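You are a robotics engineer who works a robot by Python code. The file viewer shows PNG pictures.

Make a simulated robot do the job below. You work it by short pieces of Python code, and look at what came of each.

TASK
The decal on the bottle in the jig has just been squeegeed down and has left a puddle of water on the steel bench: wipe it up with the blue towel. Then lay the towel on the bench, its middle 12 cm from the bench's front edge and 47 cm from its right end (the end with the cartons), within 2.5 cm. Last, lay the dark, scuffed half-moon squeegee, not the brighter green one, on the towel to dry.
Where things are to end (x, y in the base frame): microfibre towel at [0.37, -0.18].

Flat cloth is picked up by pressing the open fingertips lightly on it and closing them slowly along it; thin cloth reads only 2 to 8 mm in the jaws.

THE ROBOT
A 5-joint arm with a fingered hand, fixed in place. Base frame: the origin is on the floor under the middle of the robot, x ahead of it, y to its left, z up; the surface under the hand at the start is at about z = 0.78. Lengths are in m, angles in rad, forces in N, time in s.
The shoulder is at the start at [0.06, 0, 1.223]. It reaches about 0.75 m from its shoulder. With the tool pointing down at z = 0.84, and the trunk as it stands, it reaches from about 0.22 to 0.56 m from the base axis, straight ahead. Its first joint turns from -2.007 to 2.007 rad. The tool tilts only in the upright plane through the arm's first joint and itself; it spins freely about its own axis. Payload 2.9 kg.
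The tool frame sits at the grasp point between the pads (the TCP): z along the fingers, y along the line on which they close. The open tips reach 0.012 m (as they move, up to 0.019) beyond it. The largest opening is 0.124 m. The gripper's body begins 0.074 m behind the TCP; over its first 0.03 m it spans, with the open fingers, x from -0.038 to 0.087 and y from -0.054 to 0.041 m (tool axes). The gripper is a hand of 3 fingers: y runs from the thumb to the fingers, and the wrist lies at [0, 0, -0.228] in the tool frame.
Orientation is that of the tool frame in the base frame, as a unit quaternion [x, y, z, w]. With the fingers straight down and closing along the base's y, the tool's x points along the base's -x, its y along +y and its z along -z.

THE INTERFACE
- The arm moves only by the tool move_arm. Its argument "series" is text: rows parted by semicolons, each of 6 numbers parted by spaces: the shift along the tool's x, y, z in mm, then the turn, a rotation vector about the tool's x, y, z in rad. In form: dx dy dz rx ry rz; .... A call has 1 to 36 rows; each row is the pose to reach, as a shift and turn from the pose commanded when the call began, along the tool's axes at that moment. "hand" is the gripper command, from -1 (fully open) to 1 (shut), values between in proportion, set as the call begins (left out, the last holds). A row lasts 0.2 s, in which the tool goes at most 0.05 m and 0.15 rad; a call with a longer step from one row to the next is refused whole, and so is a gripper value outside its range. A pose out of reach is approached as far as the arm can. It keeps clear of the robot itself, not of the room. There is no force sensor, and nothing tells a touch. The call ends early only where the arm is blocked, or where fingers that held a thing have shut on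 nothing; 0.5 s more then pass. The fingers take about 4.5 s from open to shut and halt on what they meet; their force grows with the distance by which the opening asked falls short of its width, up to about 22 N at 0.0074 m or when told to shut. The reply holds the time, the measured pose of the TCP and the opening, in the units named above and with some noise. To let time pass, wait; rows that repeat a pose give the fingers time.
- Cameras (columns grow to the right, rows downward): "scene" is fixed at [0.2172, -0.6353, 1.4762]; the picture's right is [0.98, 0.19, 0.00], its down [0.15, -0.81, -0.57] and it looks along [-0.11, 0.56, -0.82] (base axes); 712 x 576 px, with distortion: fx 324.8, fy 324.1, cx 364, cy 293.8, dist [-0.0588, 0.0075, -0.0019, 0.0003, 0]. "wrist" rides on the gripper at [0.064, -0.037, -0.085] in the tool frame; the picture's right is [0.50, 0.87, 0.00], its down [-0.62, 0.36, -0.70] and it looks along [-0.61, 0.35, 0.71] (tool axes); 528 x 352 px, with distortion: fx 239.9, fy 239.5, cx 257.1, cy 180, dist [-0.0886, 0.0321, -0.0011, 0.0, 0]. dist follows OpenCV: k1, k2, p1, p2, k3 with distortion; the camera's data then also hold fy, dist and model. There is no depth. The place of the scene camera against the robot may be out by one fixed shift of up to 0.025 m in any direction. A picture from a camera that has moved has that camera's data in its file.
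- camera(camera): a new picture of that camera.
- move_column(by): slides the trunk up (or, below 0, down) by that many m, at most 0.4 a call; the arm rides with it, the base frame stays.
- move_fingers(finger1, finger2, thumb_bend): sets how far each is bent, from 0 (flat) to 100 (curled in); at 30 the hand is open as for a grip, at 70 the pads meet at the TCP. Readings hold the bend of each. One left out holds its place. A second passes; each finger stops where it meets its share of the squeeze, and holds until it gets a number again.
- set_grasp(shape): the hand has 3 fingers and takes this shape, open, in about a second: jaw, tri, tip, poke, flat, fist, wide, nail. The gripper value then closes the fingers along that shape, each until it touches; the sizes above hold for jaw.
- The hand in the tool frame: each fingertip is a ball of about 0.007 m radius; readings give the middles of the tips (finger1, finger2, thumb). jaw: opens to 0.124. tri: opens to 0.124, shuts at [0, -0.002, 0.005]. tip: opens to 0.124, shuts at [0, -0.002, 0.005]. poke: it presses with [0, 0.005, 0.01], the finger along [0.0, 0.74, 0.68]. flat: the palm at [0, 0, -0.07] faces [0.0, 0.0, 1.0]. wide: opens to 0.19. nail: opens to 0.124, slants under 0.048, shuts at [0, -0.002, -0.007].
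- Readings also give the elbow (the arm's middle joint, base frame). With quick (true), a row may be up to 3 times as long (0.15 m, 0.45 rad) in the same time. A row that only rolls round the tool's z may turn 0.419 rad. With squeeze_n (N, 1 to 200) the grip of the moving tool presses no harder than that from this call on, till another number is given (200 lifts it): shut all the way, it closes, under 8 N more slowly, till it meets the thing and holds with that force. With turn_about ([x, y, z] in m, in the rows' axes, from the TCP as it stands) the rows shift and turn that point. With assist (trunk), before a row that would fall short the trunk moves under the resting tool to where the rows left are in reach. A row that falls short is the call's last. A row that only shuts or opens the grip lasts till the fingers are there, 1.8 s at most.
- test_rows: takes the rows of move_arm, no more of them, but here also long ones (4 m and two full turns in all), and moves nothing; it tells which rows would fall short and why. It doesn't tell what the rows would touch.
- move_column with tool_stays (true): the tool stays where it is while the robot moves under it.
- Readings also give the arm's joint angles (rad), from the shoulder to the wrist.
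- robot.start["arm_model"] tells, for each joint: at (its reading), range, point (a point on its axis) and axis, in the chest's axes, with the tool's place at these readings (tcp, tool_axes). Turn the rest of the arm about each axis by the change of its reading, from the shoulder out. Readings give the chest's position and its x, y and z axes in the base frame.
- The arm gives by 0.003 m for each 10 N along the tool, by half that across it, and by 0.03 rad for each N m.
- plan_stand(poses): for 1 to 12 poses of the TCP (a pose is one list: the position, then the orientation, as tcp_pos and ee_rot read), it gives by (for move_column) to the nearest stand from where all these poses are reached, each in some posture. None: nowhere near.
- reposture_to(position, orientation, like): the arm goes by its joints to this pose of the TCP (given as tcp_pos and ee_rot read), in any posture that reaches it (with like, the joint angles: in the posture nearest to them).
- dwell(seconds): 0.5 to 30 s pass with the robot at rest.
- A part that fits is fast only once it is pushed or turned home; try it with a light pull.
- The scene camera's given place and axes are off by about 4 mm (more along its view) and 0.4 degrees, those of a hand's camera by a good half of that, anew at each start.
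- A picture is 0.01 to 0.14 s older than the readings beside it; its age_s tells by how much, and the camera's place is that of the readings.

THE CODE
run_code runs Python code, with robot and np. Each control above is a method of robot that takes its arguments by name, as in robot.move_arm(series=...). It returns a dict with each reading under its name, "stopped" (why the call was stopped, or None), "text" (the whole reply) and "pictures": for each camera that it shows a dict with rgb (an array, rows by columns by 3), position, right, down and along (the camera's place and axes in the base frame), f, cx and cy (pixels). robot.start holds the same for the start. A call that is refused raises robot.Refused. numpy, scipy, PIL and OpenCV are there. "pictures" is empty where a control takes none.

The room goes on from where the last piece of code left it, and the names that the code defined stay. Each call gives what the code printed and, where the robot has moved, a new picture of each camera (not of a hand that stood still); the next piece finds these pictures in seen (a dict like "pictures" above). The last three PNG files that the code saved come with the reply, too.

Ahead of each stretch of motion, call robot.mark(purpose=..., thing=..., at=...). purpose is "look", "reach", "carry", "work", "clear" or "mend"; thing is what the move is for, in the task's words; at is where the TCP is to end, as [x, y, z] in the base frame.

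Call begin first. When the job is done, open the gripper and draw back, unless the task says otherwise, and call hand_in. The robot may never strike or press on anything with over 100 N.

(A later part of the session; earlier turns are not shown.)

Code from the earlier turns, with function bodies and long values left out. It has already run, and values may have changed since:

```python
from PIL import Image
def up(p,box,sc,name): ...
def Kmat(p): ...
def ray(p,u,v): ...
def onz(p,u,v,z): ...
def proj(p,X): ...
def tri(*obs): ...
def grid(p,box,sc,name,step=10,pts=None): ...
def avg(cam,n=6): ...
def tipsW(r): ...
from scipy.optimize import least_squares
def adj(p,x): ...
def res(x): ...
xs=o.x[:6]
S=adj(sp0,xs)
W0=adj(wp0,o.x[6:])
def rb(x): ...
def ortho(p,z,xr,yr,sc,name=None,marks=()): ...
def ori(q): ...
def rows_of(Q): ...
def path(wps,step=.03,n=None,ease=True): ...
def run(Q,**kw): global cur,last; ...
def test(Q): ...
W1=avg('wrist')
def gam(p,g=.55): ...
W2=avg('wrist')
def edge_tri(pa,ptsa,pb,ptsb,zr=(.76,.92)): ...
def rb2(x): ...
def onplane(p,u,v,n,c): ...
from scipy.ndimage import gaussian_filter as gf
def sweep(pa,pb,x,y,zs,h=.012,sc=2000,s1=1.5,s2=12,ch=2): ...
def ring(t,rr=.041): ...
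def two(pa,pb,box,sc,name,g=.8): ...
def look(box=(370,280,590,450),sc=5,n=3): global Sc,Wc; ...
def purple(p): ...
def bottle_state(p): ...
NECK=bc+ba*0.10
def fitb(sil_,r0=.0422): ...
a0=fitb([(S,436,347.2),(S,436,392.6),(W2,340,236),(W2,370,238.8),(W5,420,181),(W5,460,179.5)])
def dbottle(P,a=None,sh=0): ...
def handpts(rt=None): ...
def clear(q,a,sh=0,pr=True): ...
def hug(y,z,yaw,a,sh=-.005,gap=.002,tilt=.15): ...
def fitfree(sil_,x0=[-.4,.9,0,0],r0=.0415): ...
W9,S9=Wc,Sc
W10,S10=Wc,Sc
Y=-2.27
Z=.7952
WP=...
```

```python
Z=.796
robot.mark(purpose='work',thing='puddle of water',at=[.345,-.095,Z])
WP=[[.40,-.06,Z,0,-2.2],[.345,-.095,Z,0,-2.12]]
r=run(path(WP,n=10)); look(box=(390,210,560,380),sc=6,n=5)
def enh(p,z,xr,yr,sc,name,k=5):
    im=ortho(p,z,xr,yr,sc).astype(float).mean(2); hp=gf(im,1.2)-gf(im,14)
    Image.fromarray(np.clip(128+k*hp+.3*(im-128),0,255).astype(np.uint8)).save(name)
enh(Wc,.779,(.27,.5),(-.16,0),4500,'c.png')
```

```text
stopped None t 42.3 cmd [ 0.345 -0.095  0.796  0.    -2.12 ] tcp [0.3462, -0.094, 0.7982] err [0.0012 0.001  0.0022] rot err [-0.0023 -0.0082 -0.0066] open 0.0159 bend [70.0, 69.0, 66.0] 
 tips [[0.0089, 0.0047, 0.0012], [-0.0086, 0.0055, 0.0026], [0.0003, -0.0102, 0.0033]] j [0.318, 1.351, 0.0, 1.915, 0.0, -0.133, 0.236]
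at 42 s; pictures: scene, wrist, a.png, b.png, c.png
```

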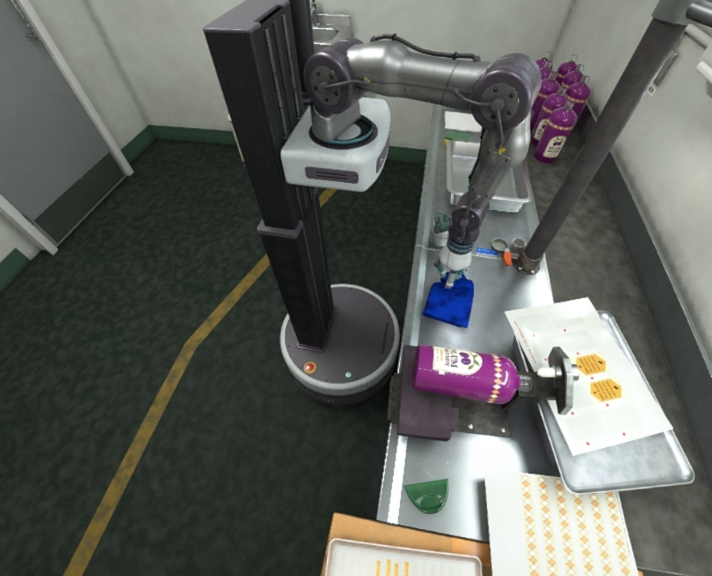

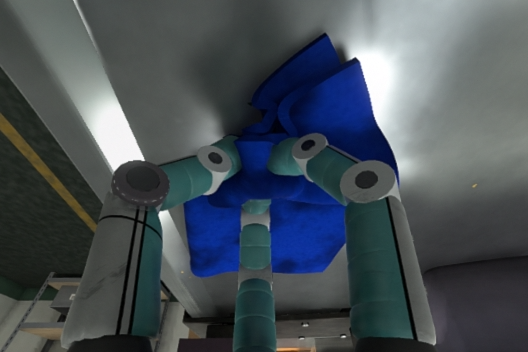

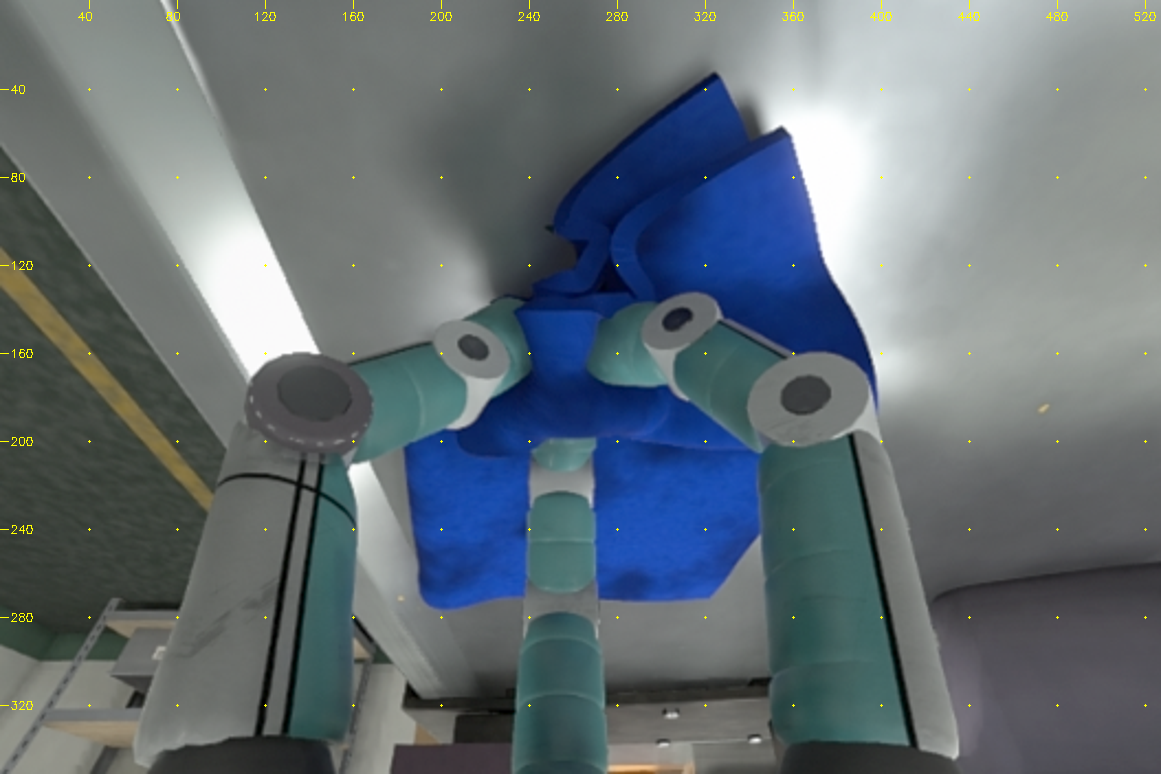

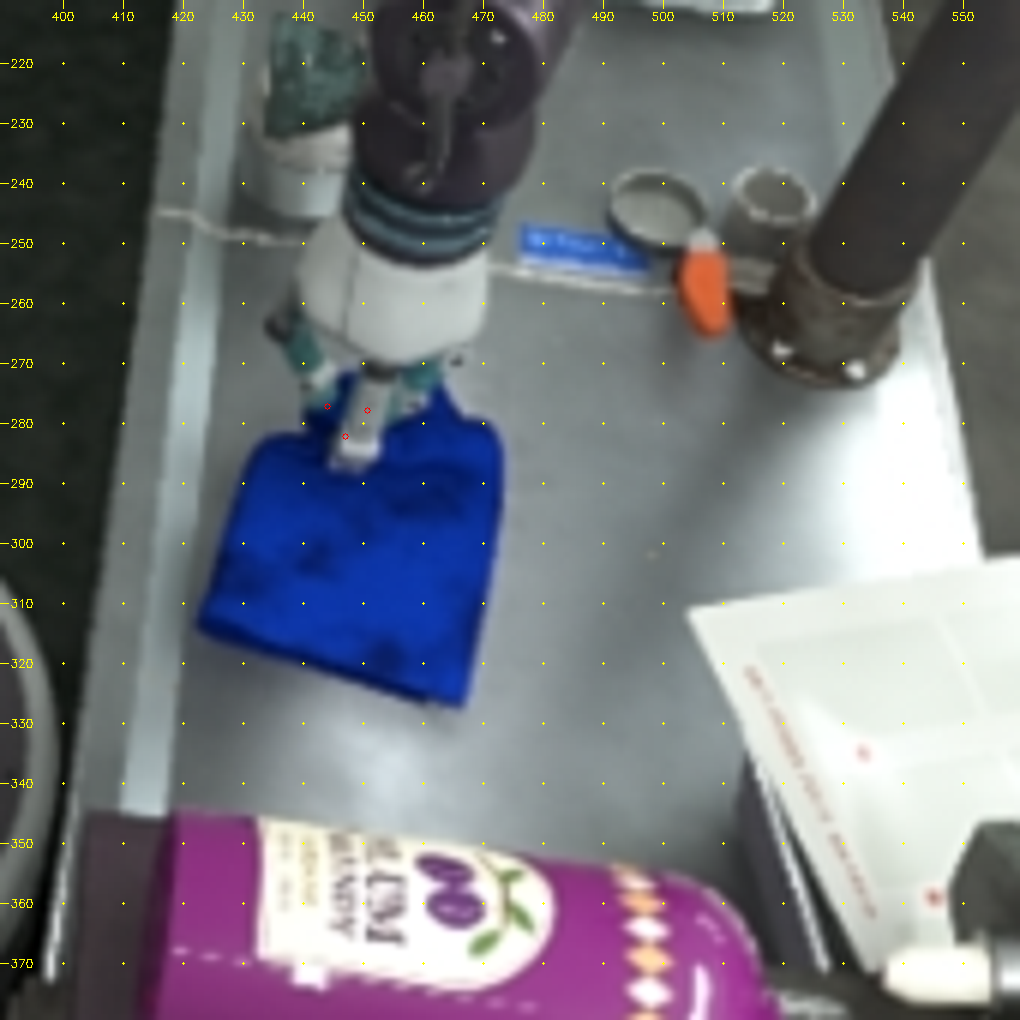

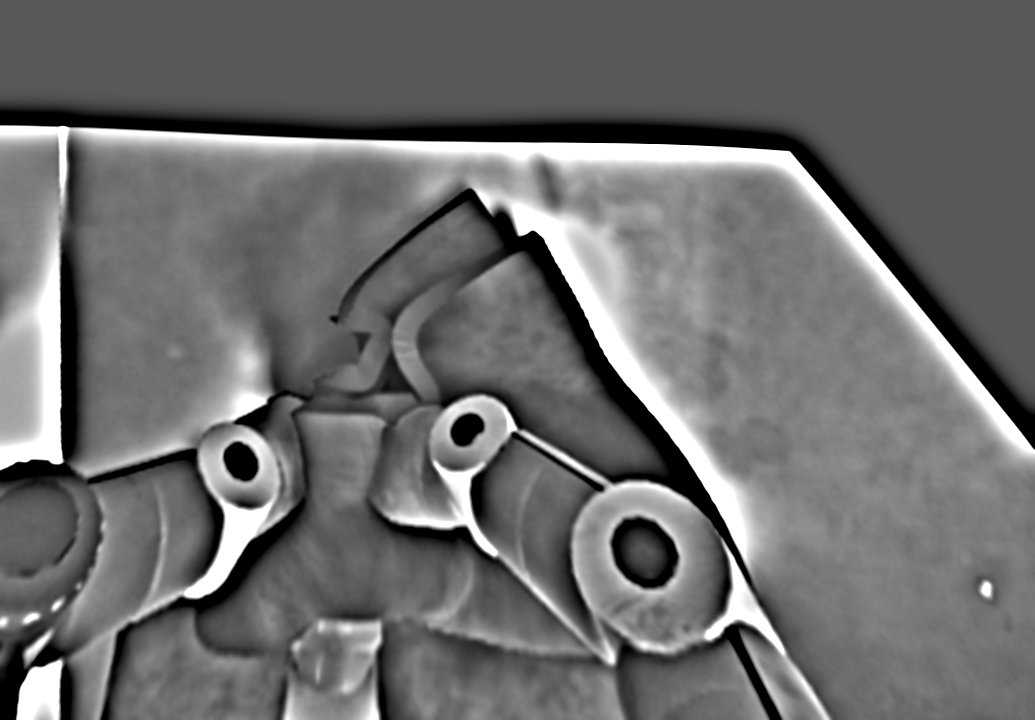

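```python
A=onz(Sc,422.3,314,.795); B=onz(Sc,466.5,327.3,.79); print(A,B,np.degrees(np.arctan2(*(B-A)[1::-1])))
mid=(A+B)/2; d=(B-A)[:2]/np.linalg.norm((B-A)[:2]); cen=mid[:2]+.087*np.array([-d[1],d[0]]); off=cen-np.array(last['tcp_pos'][:2]); print(cen,off)
dy=.15; Rz=np.array([[np.cos(dy),-np.sin(dy)],[np.sin(dy),np.cos(dy)]]); tgt=np.array([.37,-.18])-Rz@off; print(tgt)
assert abs(tgt[0]-.355)<.02 and abs(tgt[1]+.15)<.02
robot.mark(purpose='work',thing='puddle of water',at=[.412,-.11,Z])
r=run(path([[.412,-.11,Z,0,-2.06]],n=5))
Wm=avg('wrist',5)
robot.mark(purpose='carry',thing='blue towel',at=[*tgt,.797])
r=run(path([[*tgt,.797,0,-1.97]],n=6)); look(box=(390,210,560,380),sc=6,n=5)
grid(gam(Wm,.9),(0,0,528,352),2.2,'c.png',step=40)
```

```text
[ 0.2904 -0.2127  0.795 ] [ 0.3987 -0.2278  0.79  ] -7.939059988191898
[ 0.3565 -0.1341] [ 0.0103 -0.0401]
[ 0.3538 -0.1419]
stopped None t 43.9 cmd [ 0.412 -0.11   0.796  0.    -2.06 ] tcp [0.4097, -0.1093, 0.7963] err [-0.0023  0.0007  0.0003] rot err [-0.001   0.0017 -0.0038] open 0.0159 bend [70.0, 69.0, 66.0] 
 tips [[0.0089, 0.0047, 0.0012], [-0.0086, 0.0055, 0.0026], [0.0003, -0.0102, 0.0033]] j [0.304, 1.395, 0.0, 1.569, 0.0, 0.178, 0.19]
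stopped None t 45.5 cmd [ 0.3538 -0.1419  0.797   0.     -1.97  ] tcp [0.3538, -0.1412, 0.7978] err [0.     0.0007 0.0008] rot err [-0.0039 -0.005  -0.0067] open 0.0159 bend [70.0, 69.0, 66.0] 
 tips [[0.0089, 0.0047, 0.0012], [-0.0086, 0.0055, 0.0026], [0.0003, -0.0102, 0.0033]] j [0.449, 1.358, 0.0, 1.794, 0.0, -0.017, -0.044]
at 45 s; pictures: scene, wrist, a.png, b.png, c.png
```

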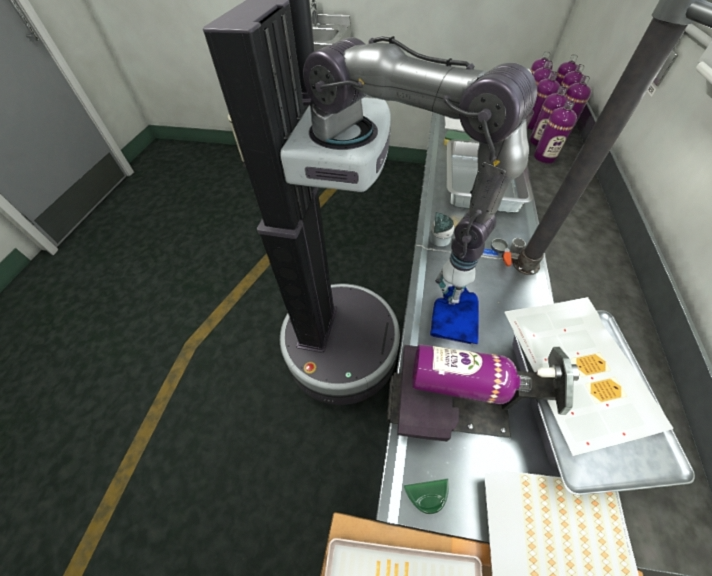

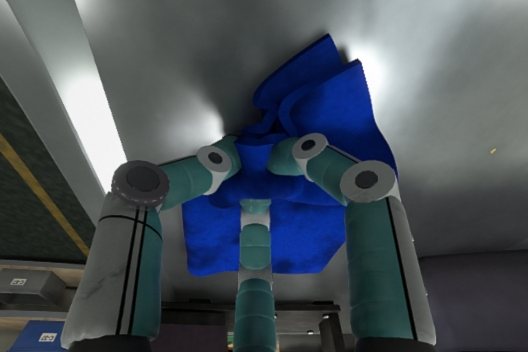

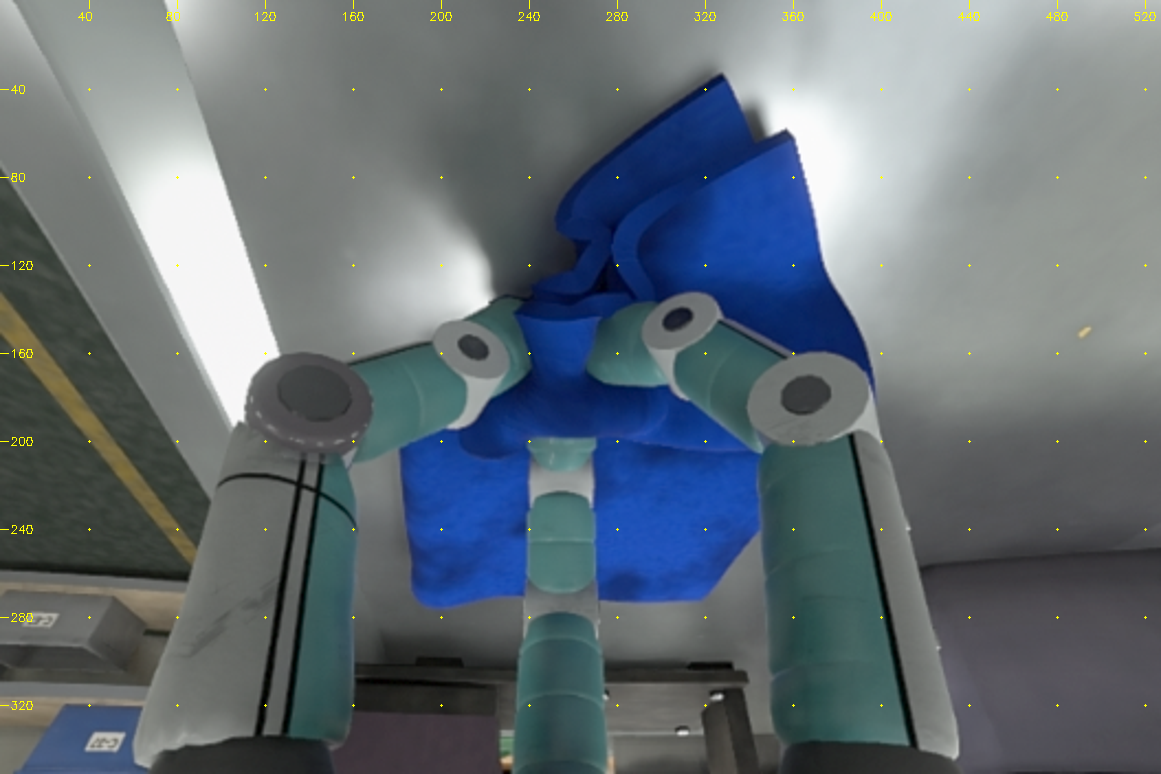

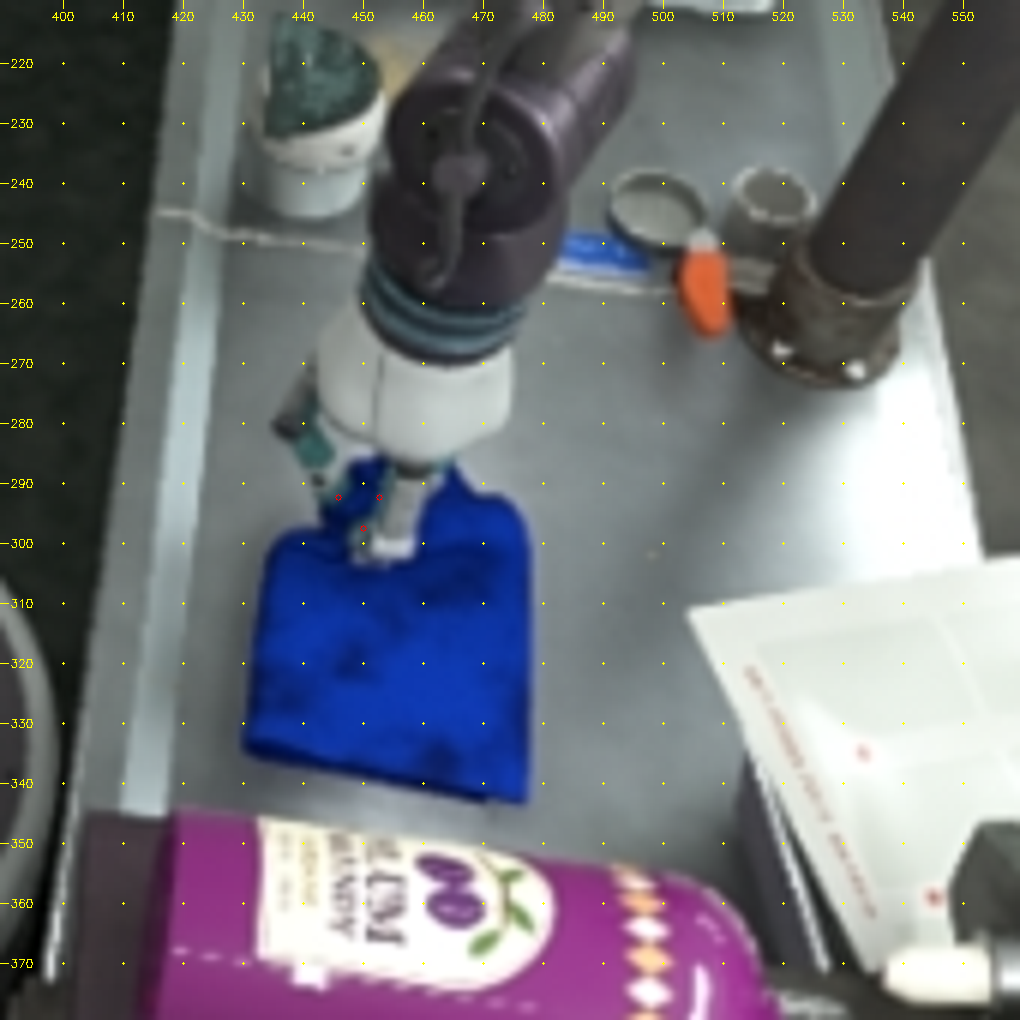

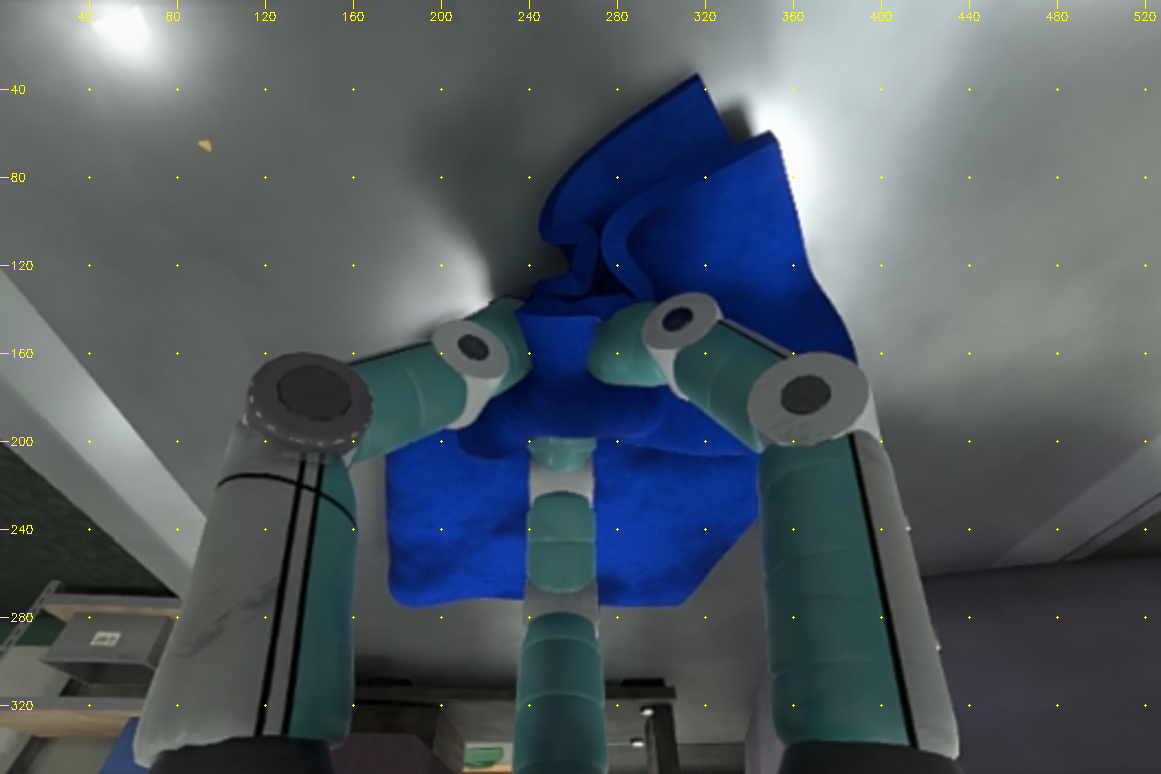

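```python
robot.mark(purpose='clear',thing='blue towel',at=[.35,-.124,.85])
Q1=path([[.350,-.124,.80,0,-1.97]],n=9,ease=False)
Q2=np.array([[.35,-.124,z,0,-1.97] for z in(.805,.815,.83,.843,.85)])
r=run(np.r_[Q1,Q2],hand=0.05); look(box=(390,210,560,380),sc=6,n=5)
ortho(Sc,.79,(.25,.5),(-.32,0),3000,'c.png',marks=[(.37,-.18)])
```

```text
stopped None t 48.7 cmd [ 0.35  -0.124  0.85   0.    -1.97 ] tcp [0.3499, -0.1221, 0.8498] err [-0.0001  0.0019 -0.0002] rot err [-0.0022 -0.0039 -0.0022] open 0.0589 bend [51.0, 51.0, 51.0] 
 tips [[0.0313, 0.0185, 0.0049], [-0.0315, 0.0179, 0.0053], [-0.0006, -0.035, 0.0052]] j [0.401, 1.178, 0.0, 1.979, 0.0, -0.017, 0.0]
at 49 s; pictures: scene, wrist, a.png, b.png, c.png
```

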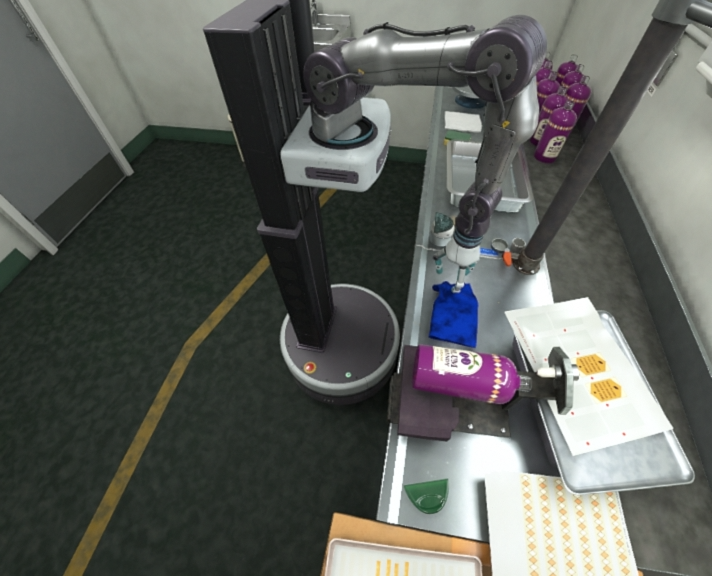

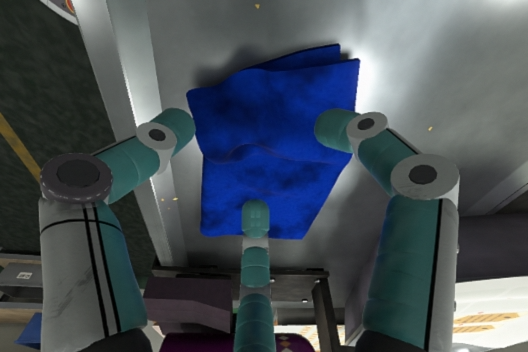

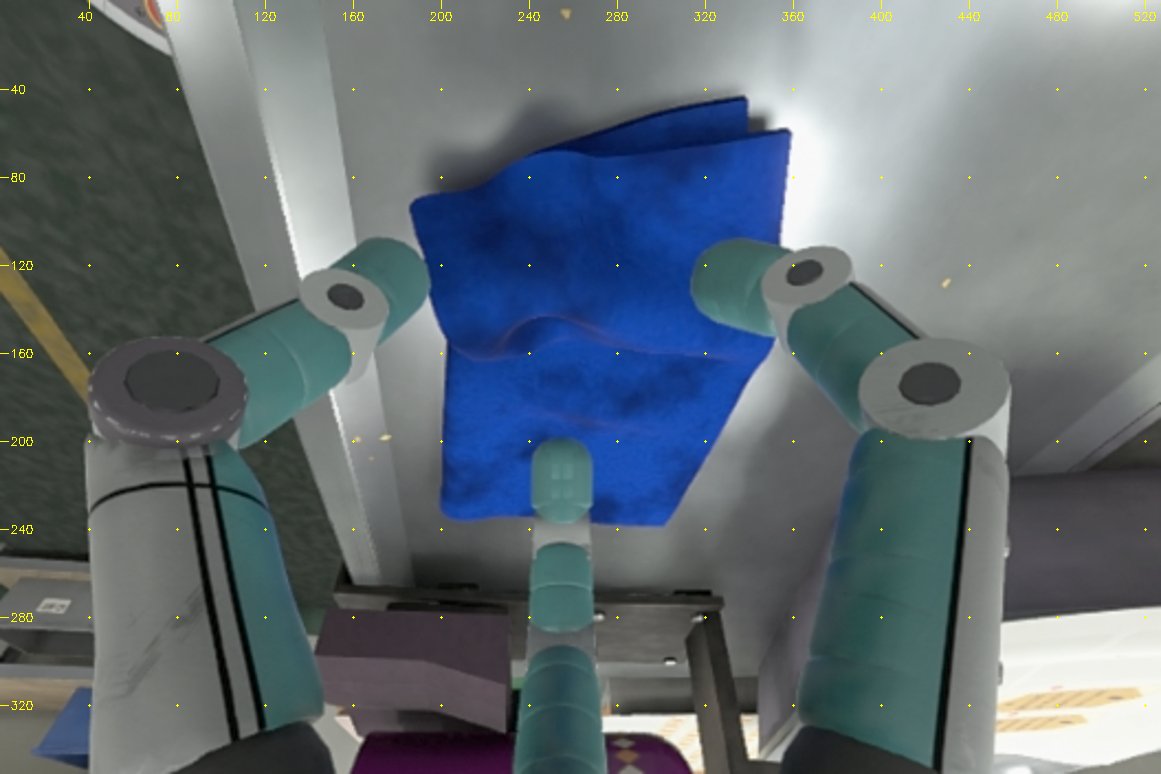

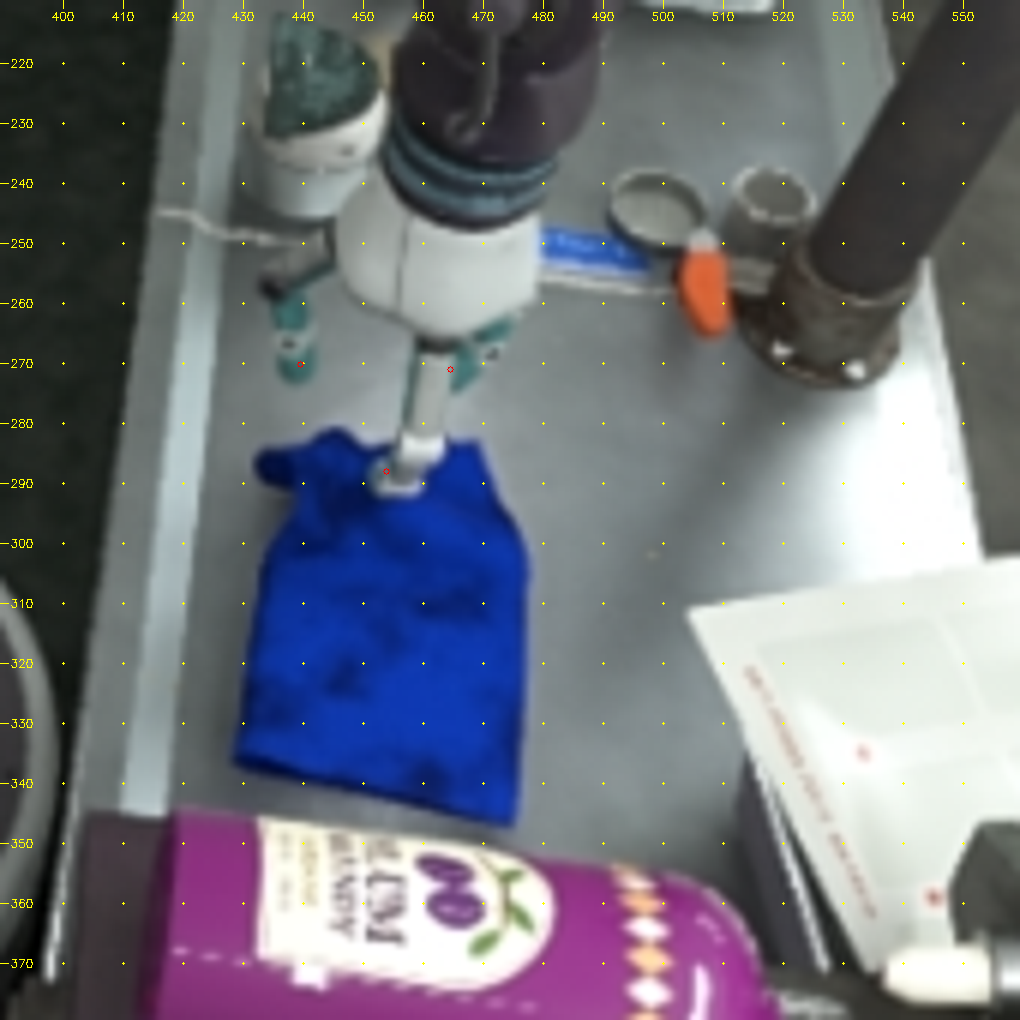

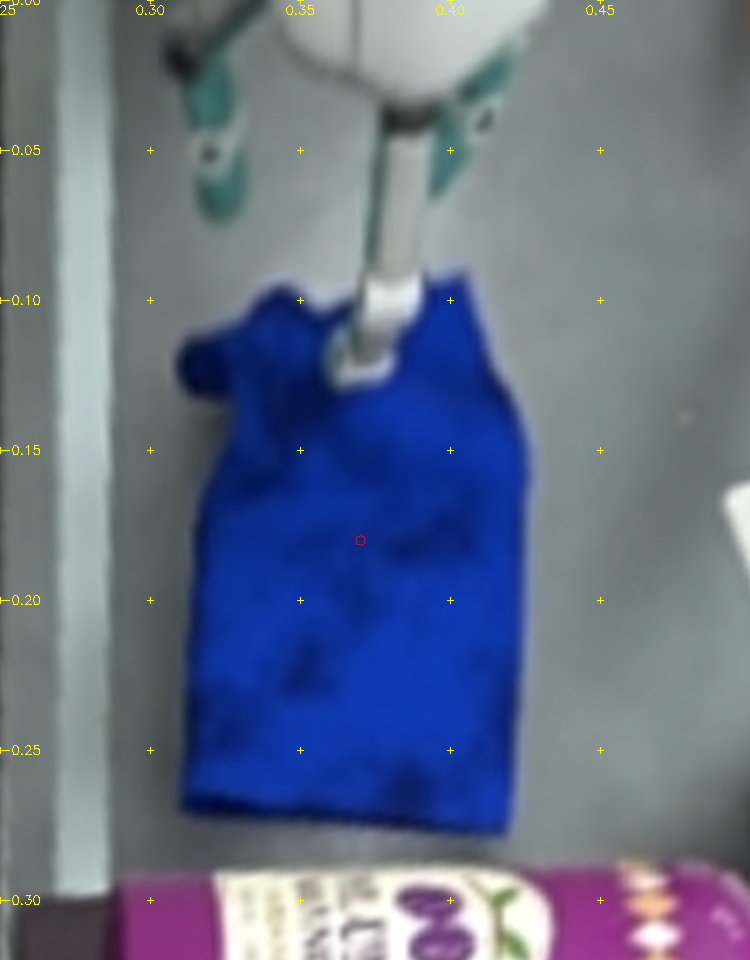

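```python
W11,S11=Wc,Sc
robot.mark(purpose='mend',thing='bottle in the jig',at=[.36,-.38,.90])
r=run(path([[.355,-.17,.93,0,-1.92],[.37,-.29,1.0,0,-1.8]],n=10),hand=-1)
W12=avg('wrist',6); S12=adj(avg('scene',10),xs)
grid(gam(W12,.7),(0,0,528,352),2.2,'a.png',step=40)
grid(gam(W12,.7),(280,160,400,270),9,'b.png')
grid(gam(S12,.8),(500,350,580,405),13,'c.png')
```

```text
stopped None t 51.2 cmd [ 0.37 -0.29  1.    0.   -1.8 ] tcp [0.3681, -0.2881, 0.999] err [-0.0019  0.0019 -0.001 ] rot err [0.0019 0.0041 0.001 ] open 0.1233 bend [30.0, 30.0, 30.0] 
 tips [[0.0599, 0.0332, 0.0053], [-0.0605, 0.0336, 0.0047], [0.0006, -0.0692, 0.0047]] j [0.754, 0.904, 0.0, 1.532, 0.0, 0.709, -0.524]
at 51 s; pictures: scene, wrist, a.png, b.png, c.png
```

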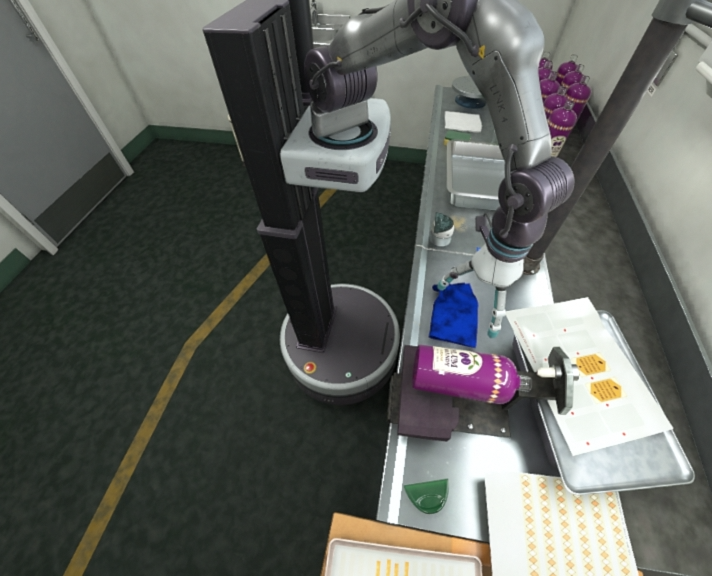

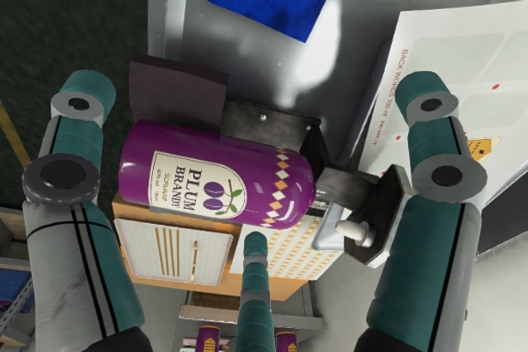

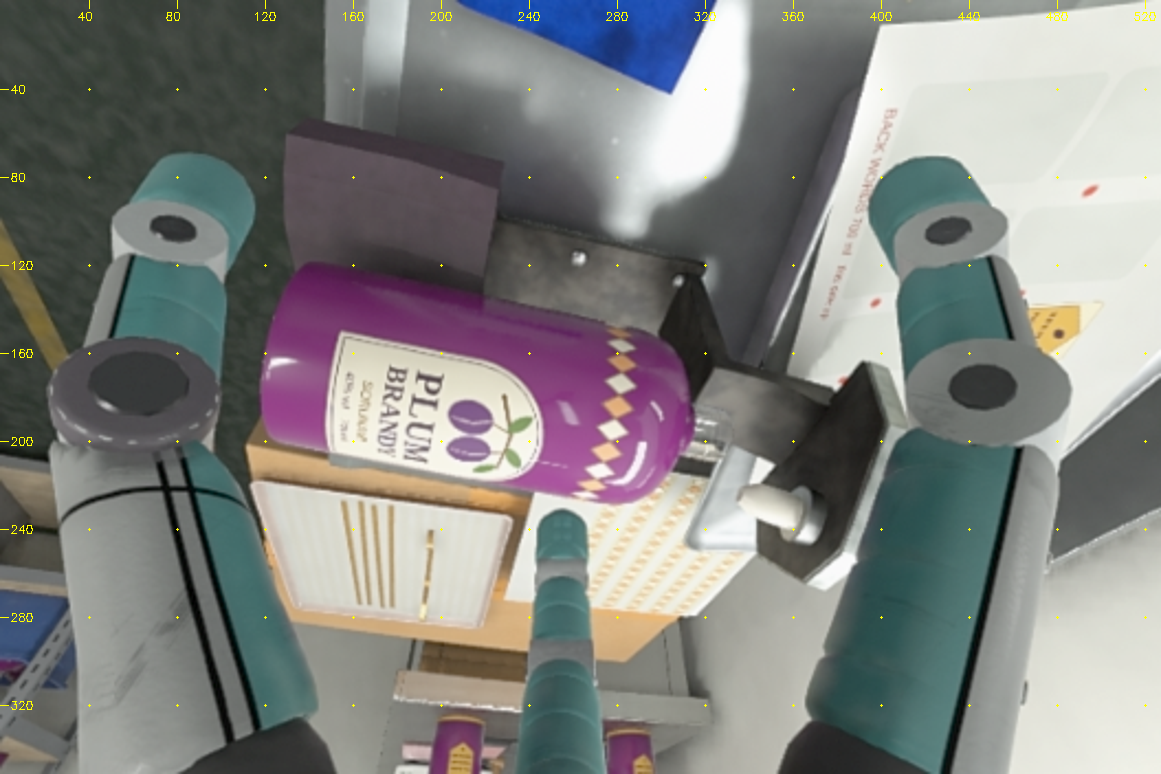

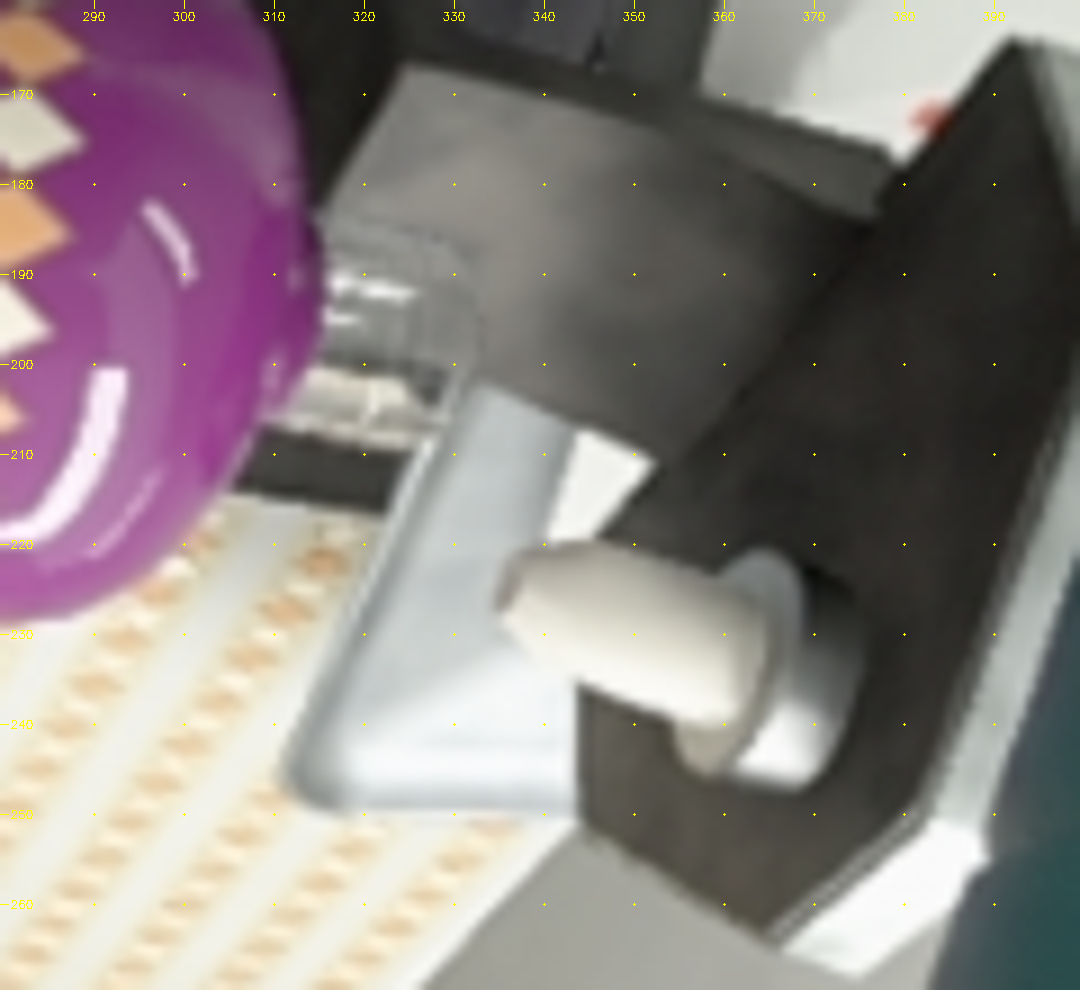

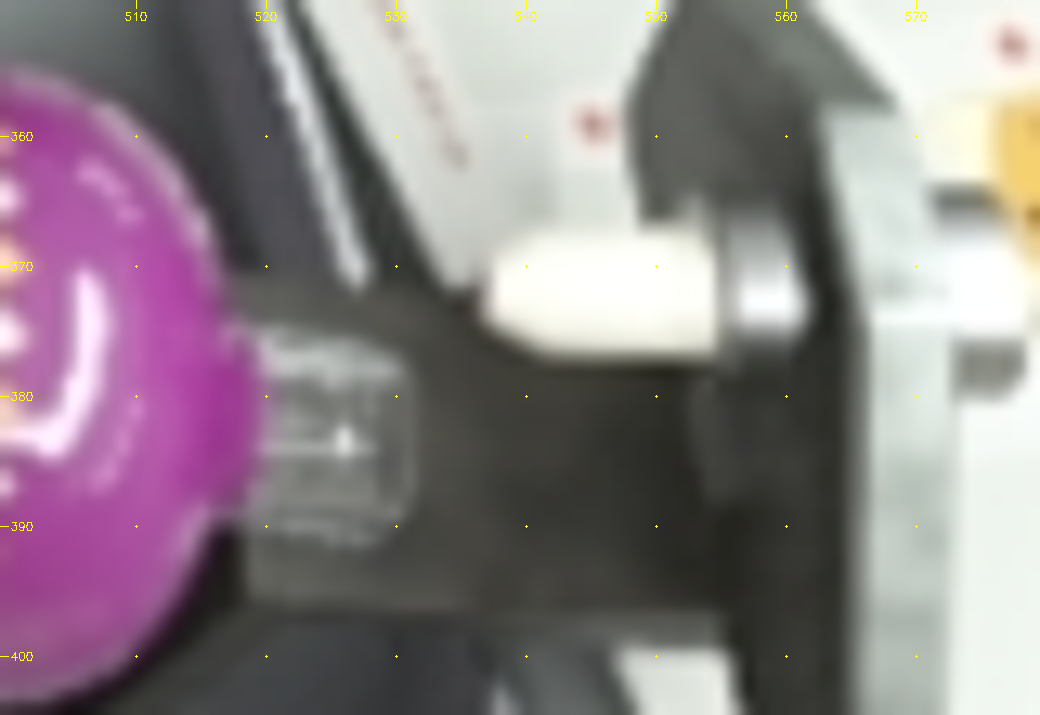

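```python
PT,e=tri((W12,336.8,225),(S,536.8,372)); print('tip',PT,e)
PC,e=tri((W12,361.5,233),(S,553.5,372)); print('collar',PC,e,(PC-PT)/(PC-PT)[0])
M,e=tri((W12,327.5,197.8),(S,529.3,383.8)); print('mouth',M,e)
print(proj(W9,[PT,PC]))
def edges(p,us,v0,v1,thr=None):
    m=purple(p); out=[]
    for u in us:
        col=m[v0:v1,u]; idx=np.where(col>12)[0]; out.append((u,v0+idx.min()-.5,v0+idx.max()+.5))
    return out
print(edges(W12,[142,146,250,262,290],105,240),edges(S12,[422,428,484,488],335,415))
c12,a12=fitfree([(S,425,345),(S,420,389.8),(S,487,352.7),(S,484,401.8),(W12,146,119),(W12,265,145),(W12,142,203),(W12,250,224.5)],r0=.0425)
print('axis at mouth',c12+a12*((M-c12)@a12))
for n,a,b in [('hex top',(383,251),(563,358)),('hex top2',(365.5,265),(565.5,407)),('hex side',(392.5,164),(553,346.5))]: print(n,tri((W12,*a),(S,*b)))
print('base',onplane(W12,118,178,[0,0,1],[0,0,.94]),onplane(S,416,364,[0,0,1],[0,0,.94]))
grid(gam(W12,.7),(110,100,340,240),5.5,'a.png')
grid(gam(W9,.7),(380,170,480,260),9,'b.png',pts=[PT,PC])
```

```text
tip [ 0.4832 -0.3884  0.9415] [0.0009039383543468268, 0.0009039383543469672]
collar [ 0.5095 -0.3863  0.9477] [0.0011801977026506107, 0.0011801977026505764] [1.     0.0789 0.2376]
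mouth [ 0.4864 -0.3942  0.8989] [0.00021556999247304546, 0.00021556999247303877]
[[392.0622 212.716 ]
 [420.3999 213.355 ]]
[(142, np.float64(118.5), np.float64(204.5)), (146, np.float64(118.5), np.float64(205.5)), (250, np.float64(141.5), np.float64(224.5)), (262, np.float64(143.5), np.float64(225.5)), (290, np.float64(150.5), np.float64(227.5))] [(422, np.float64(343.5), np.float64(391.5)), (428, np.float64(344.5), np.float64(392.5)), (484, np.float64(352.5), np.float64(401.5)), (488, np.float64(352.5), np.float64(400.5))]
[-0.3952  0.9011  0.0112  0.0049] [-0.0011 -0.0014  0.0015  0.002  -0.001   0.0012 -0.0007  0.0009]
axis at mouth [ 0.4864 -0.3942  0.9015]
hex top (array([ 0.5137, -0.3719,  0.9758]), [0.0010307500380550816, 0.001030750038055044])
hex top2 (array([ 0.5347, -0.438 ,  0.9492]), [0.014461368726906298, 0.014461368726906213])
hex side (array([ 0.5254, -0.3204,  0.9112]), [0.008171132883356911, 0.008171132883356962])
base [ 0.2722 -0.3847  0.94  ] [ 0.2743 -0.4096  0.94  ]
at 51 s; pictures: a.png, b.png
```

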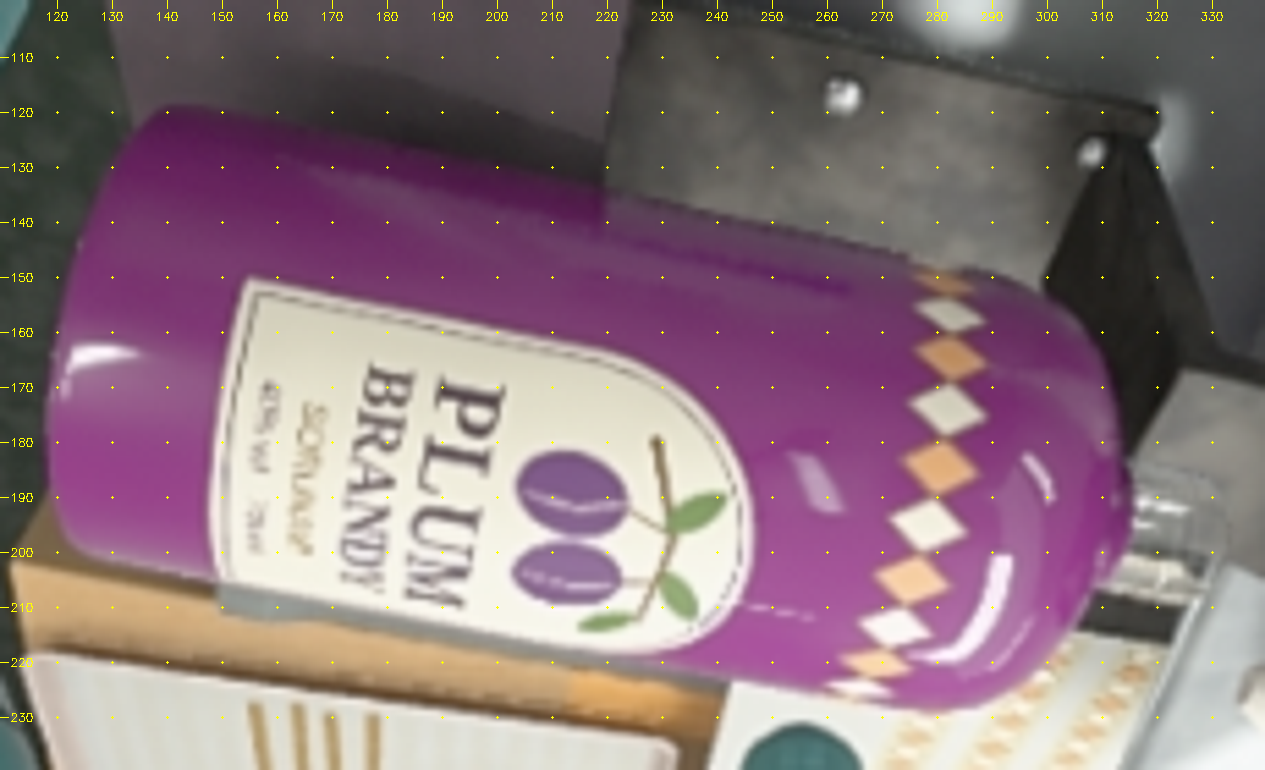

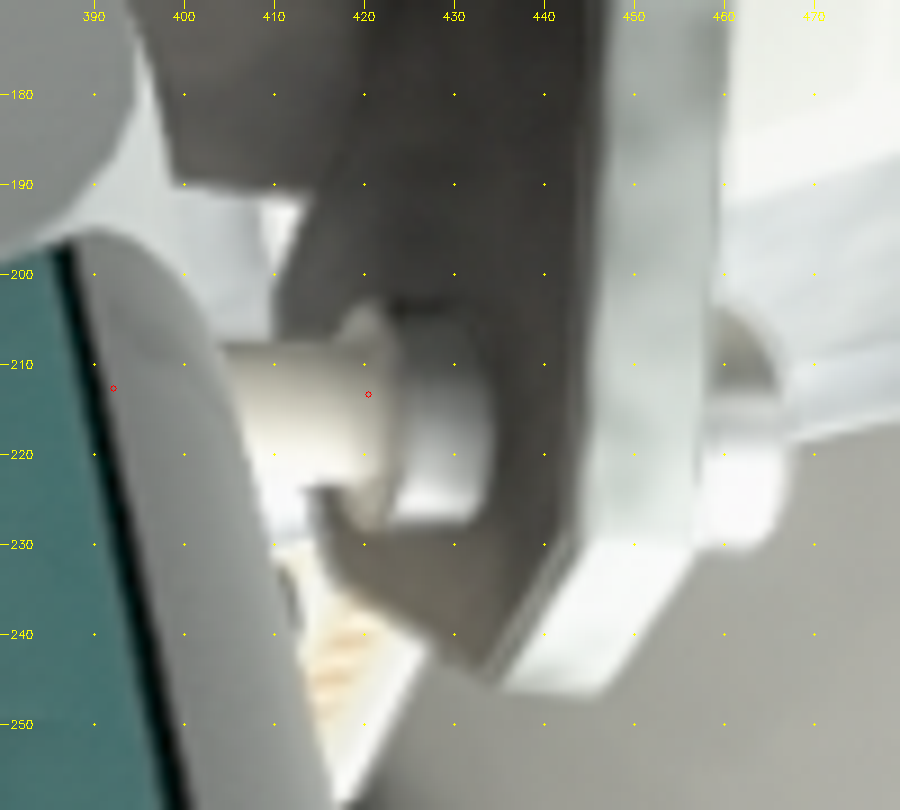

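```python
def unit(v): v=np.array(v,float); return v/np.linalg.norm(v)
def spin_of(p,uv,c,a,r_=.042):
    o_,d=ray(p,*uv); w=o_-c; wp_=w-a*(w@a); dp=d-a*(d@a); t=np.roots([dp@dp,2*wp_@dp,wp_@wp_-r_*r_]).real.min(); X=wp_+t*dp
    f1=unit(np.cross([0,0,1],a)); f2=np.cross(a,f1); return np.degrees(np.arctan2(X@f1,X@f2))
print('spin start',spin_of(S,(442.3,369.8),NECK,a0),'now',spin_of(S,(432.5,368.8),c12,a12))
M=np.array([.4864,-.3942,.9005]); an=unit([1,.012,0.002])
G=np.array([.3555,-.3958+.0165,.897,0,.012])
Rg=ori(G); Mt=Rg.inv().apply(M-G[:3]); at=Rg.inv().apply(an)
def pose_for(m,a,x0=None):
    f=lambda q: np.r_[ori(q).apply(Mt)+q[:3]-m,(ori(q).apply(at)-unit(a))*.2]
    return least_squares(f,G if x0 is None else x0).x
ap=unit([1,.05,.235]); PT=np.array([.483,-.3885,.942])
for m,a in [(PT-.005*ap,[1,.045,.20]),(PT+.027*ap,[1,.045,.20]),(PT+.027*ap,[1,.04,.26])]:
    q=pose_for(m,a); print(q,np.degrees((ori(q)*Rg.inv()).as_rotvec()))
test([[G[0],G[1],.99,0,G[4]],G,pose_for(PT,[1,.045,.2]),q])
```

```text
spin start -22.83203046150932 now -23.48854710148338
[ 0.3509 -0.3795  0.9079  0.333   0.0177] [-15.1837 -11.5521   0.3219]
[ 0.3819 -0.3777  0.9156  0.3118  0.0204] [-13.6564 -11.5216   0.4768]
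[ 0.3843 -0.3774  0.9075  0.3936  0.0003] [-17.0324 -14.7824  -0.6602]
every row is in reach
fingertips at the last pose, as now bent (base frame): [[0.328, -0.348, 0.879], [0.444, -0.344, 0.909], [0.382, -0.444, 0.924]]
at 51 s; pictures: scene, wrist
```

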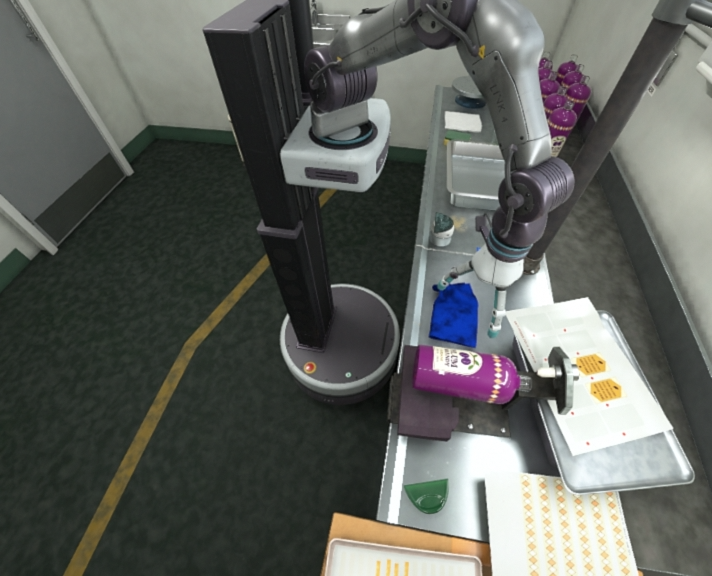

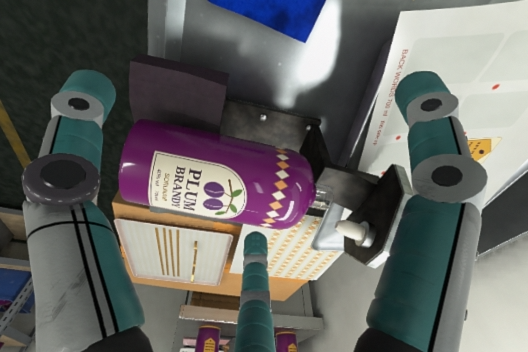

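```python
robot.mark(purpose='mend',thing='bottle in the jig',at=list(G[:3]))
r=robot.set_grasp(shape='wide'); print(r['fingertips'],r['bend'],r['opening'])
r=run(path([[G[0],G[1],.975,0,G[4]]],n=17),hand=-0.68)
W13=avg('wrist',5); S13=adj(avg('scene',5),xs)
grid(gam(W13,.7),(0,0,528,352),2.2,'a.png',step=40,pts=[PT,PC,M])
grid(gam(W13,.7),(100,160,220,270),9,'b.png',pts=[PT,PC,M])
```

```text
[[0.0859, 0.0485, -0.016], [-0.0864, 0.0494, -0.0165], [0.0002, -0.1009, -0.0187]] [0.0, 0.0, 1.0] 0.1877
stopped None t 55.9 cmd [ 0.3555 -0.3793  0.975   0.      0.012 ] tcp [0.354, -0.3805, 0.9756] err [-0.0015 -0.0012  0.0006] rot err [ 0.    -0.002 -0.002] open 0.1597 bend [12.0, 12.0, 7.0] 
 tips [[0.0737, 0.0428, -0.0059], [-0.0755, 0.0433, -0.0064], [-0.0003, -0.0866, -0.0067]] j [0.909, 1.141, 0.0, 1.086, 0.0, 0.913, -2.492]
at 56 s; pictures: scene, wrist, a.png, b.png
```

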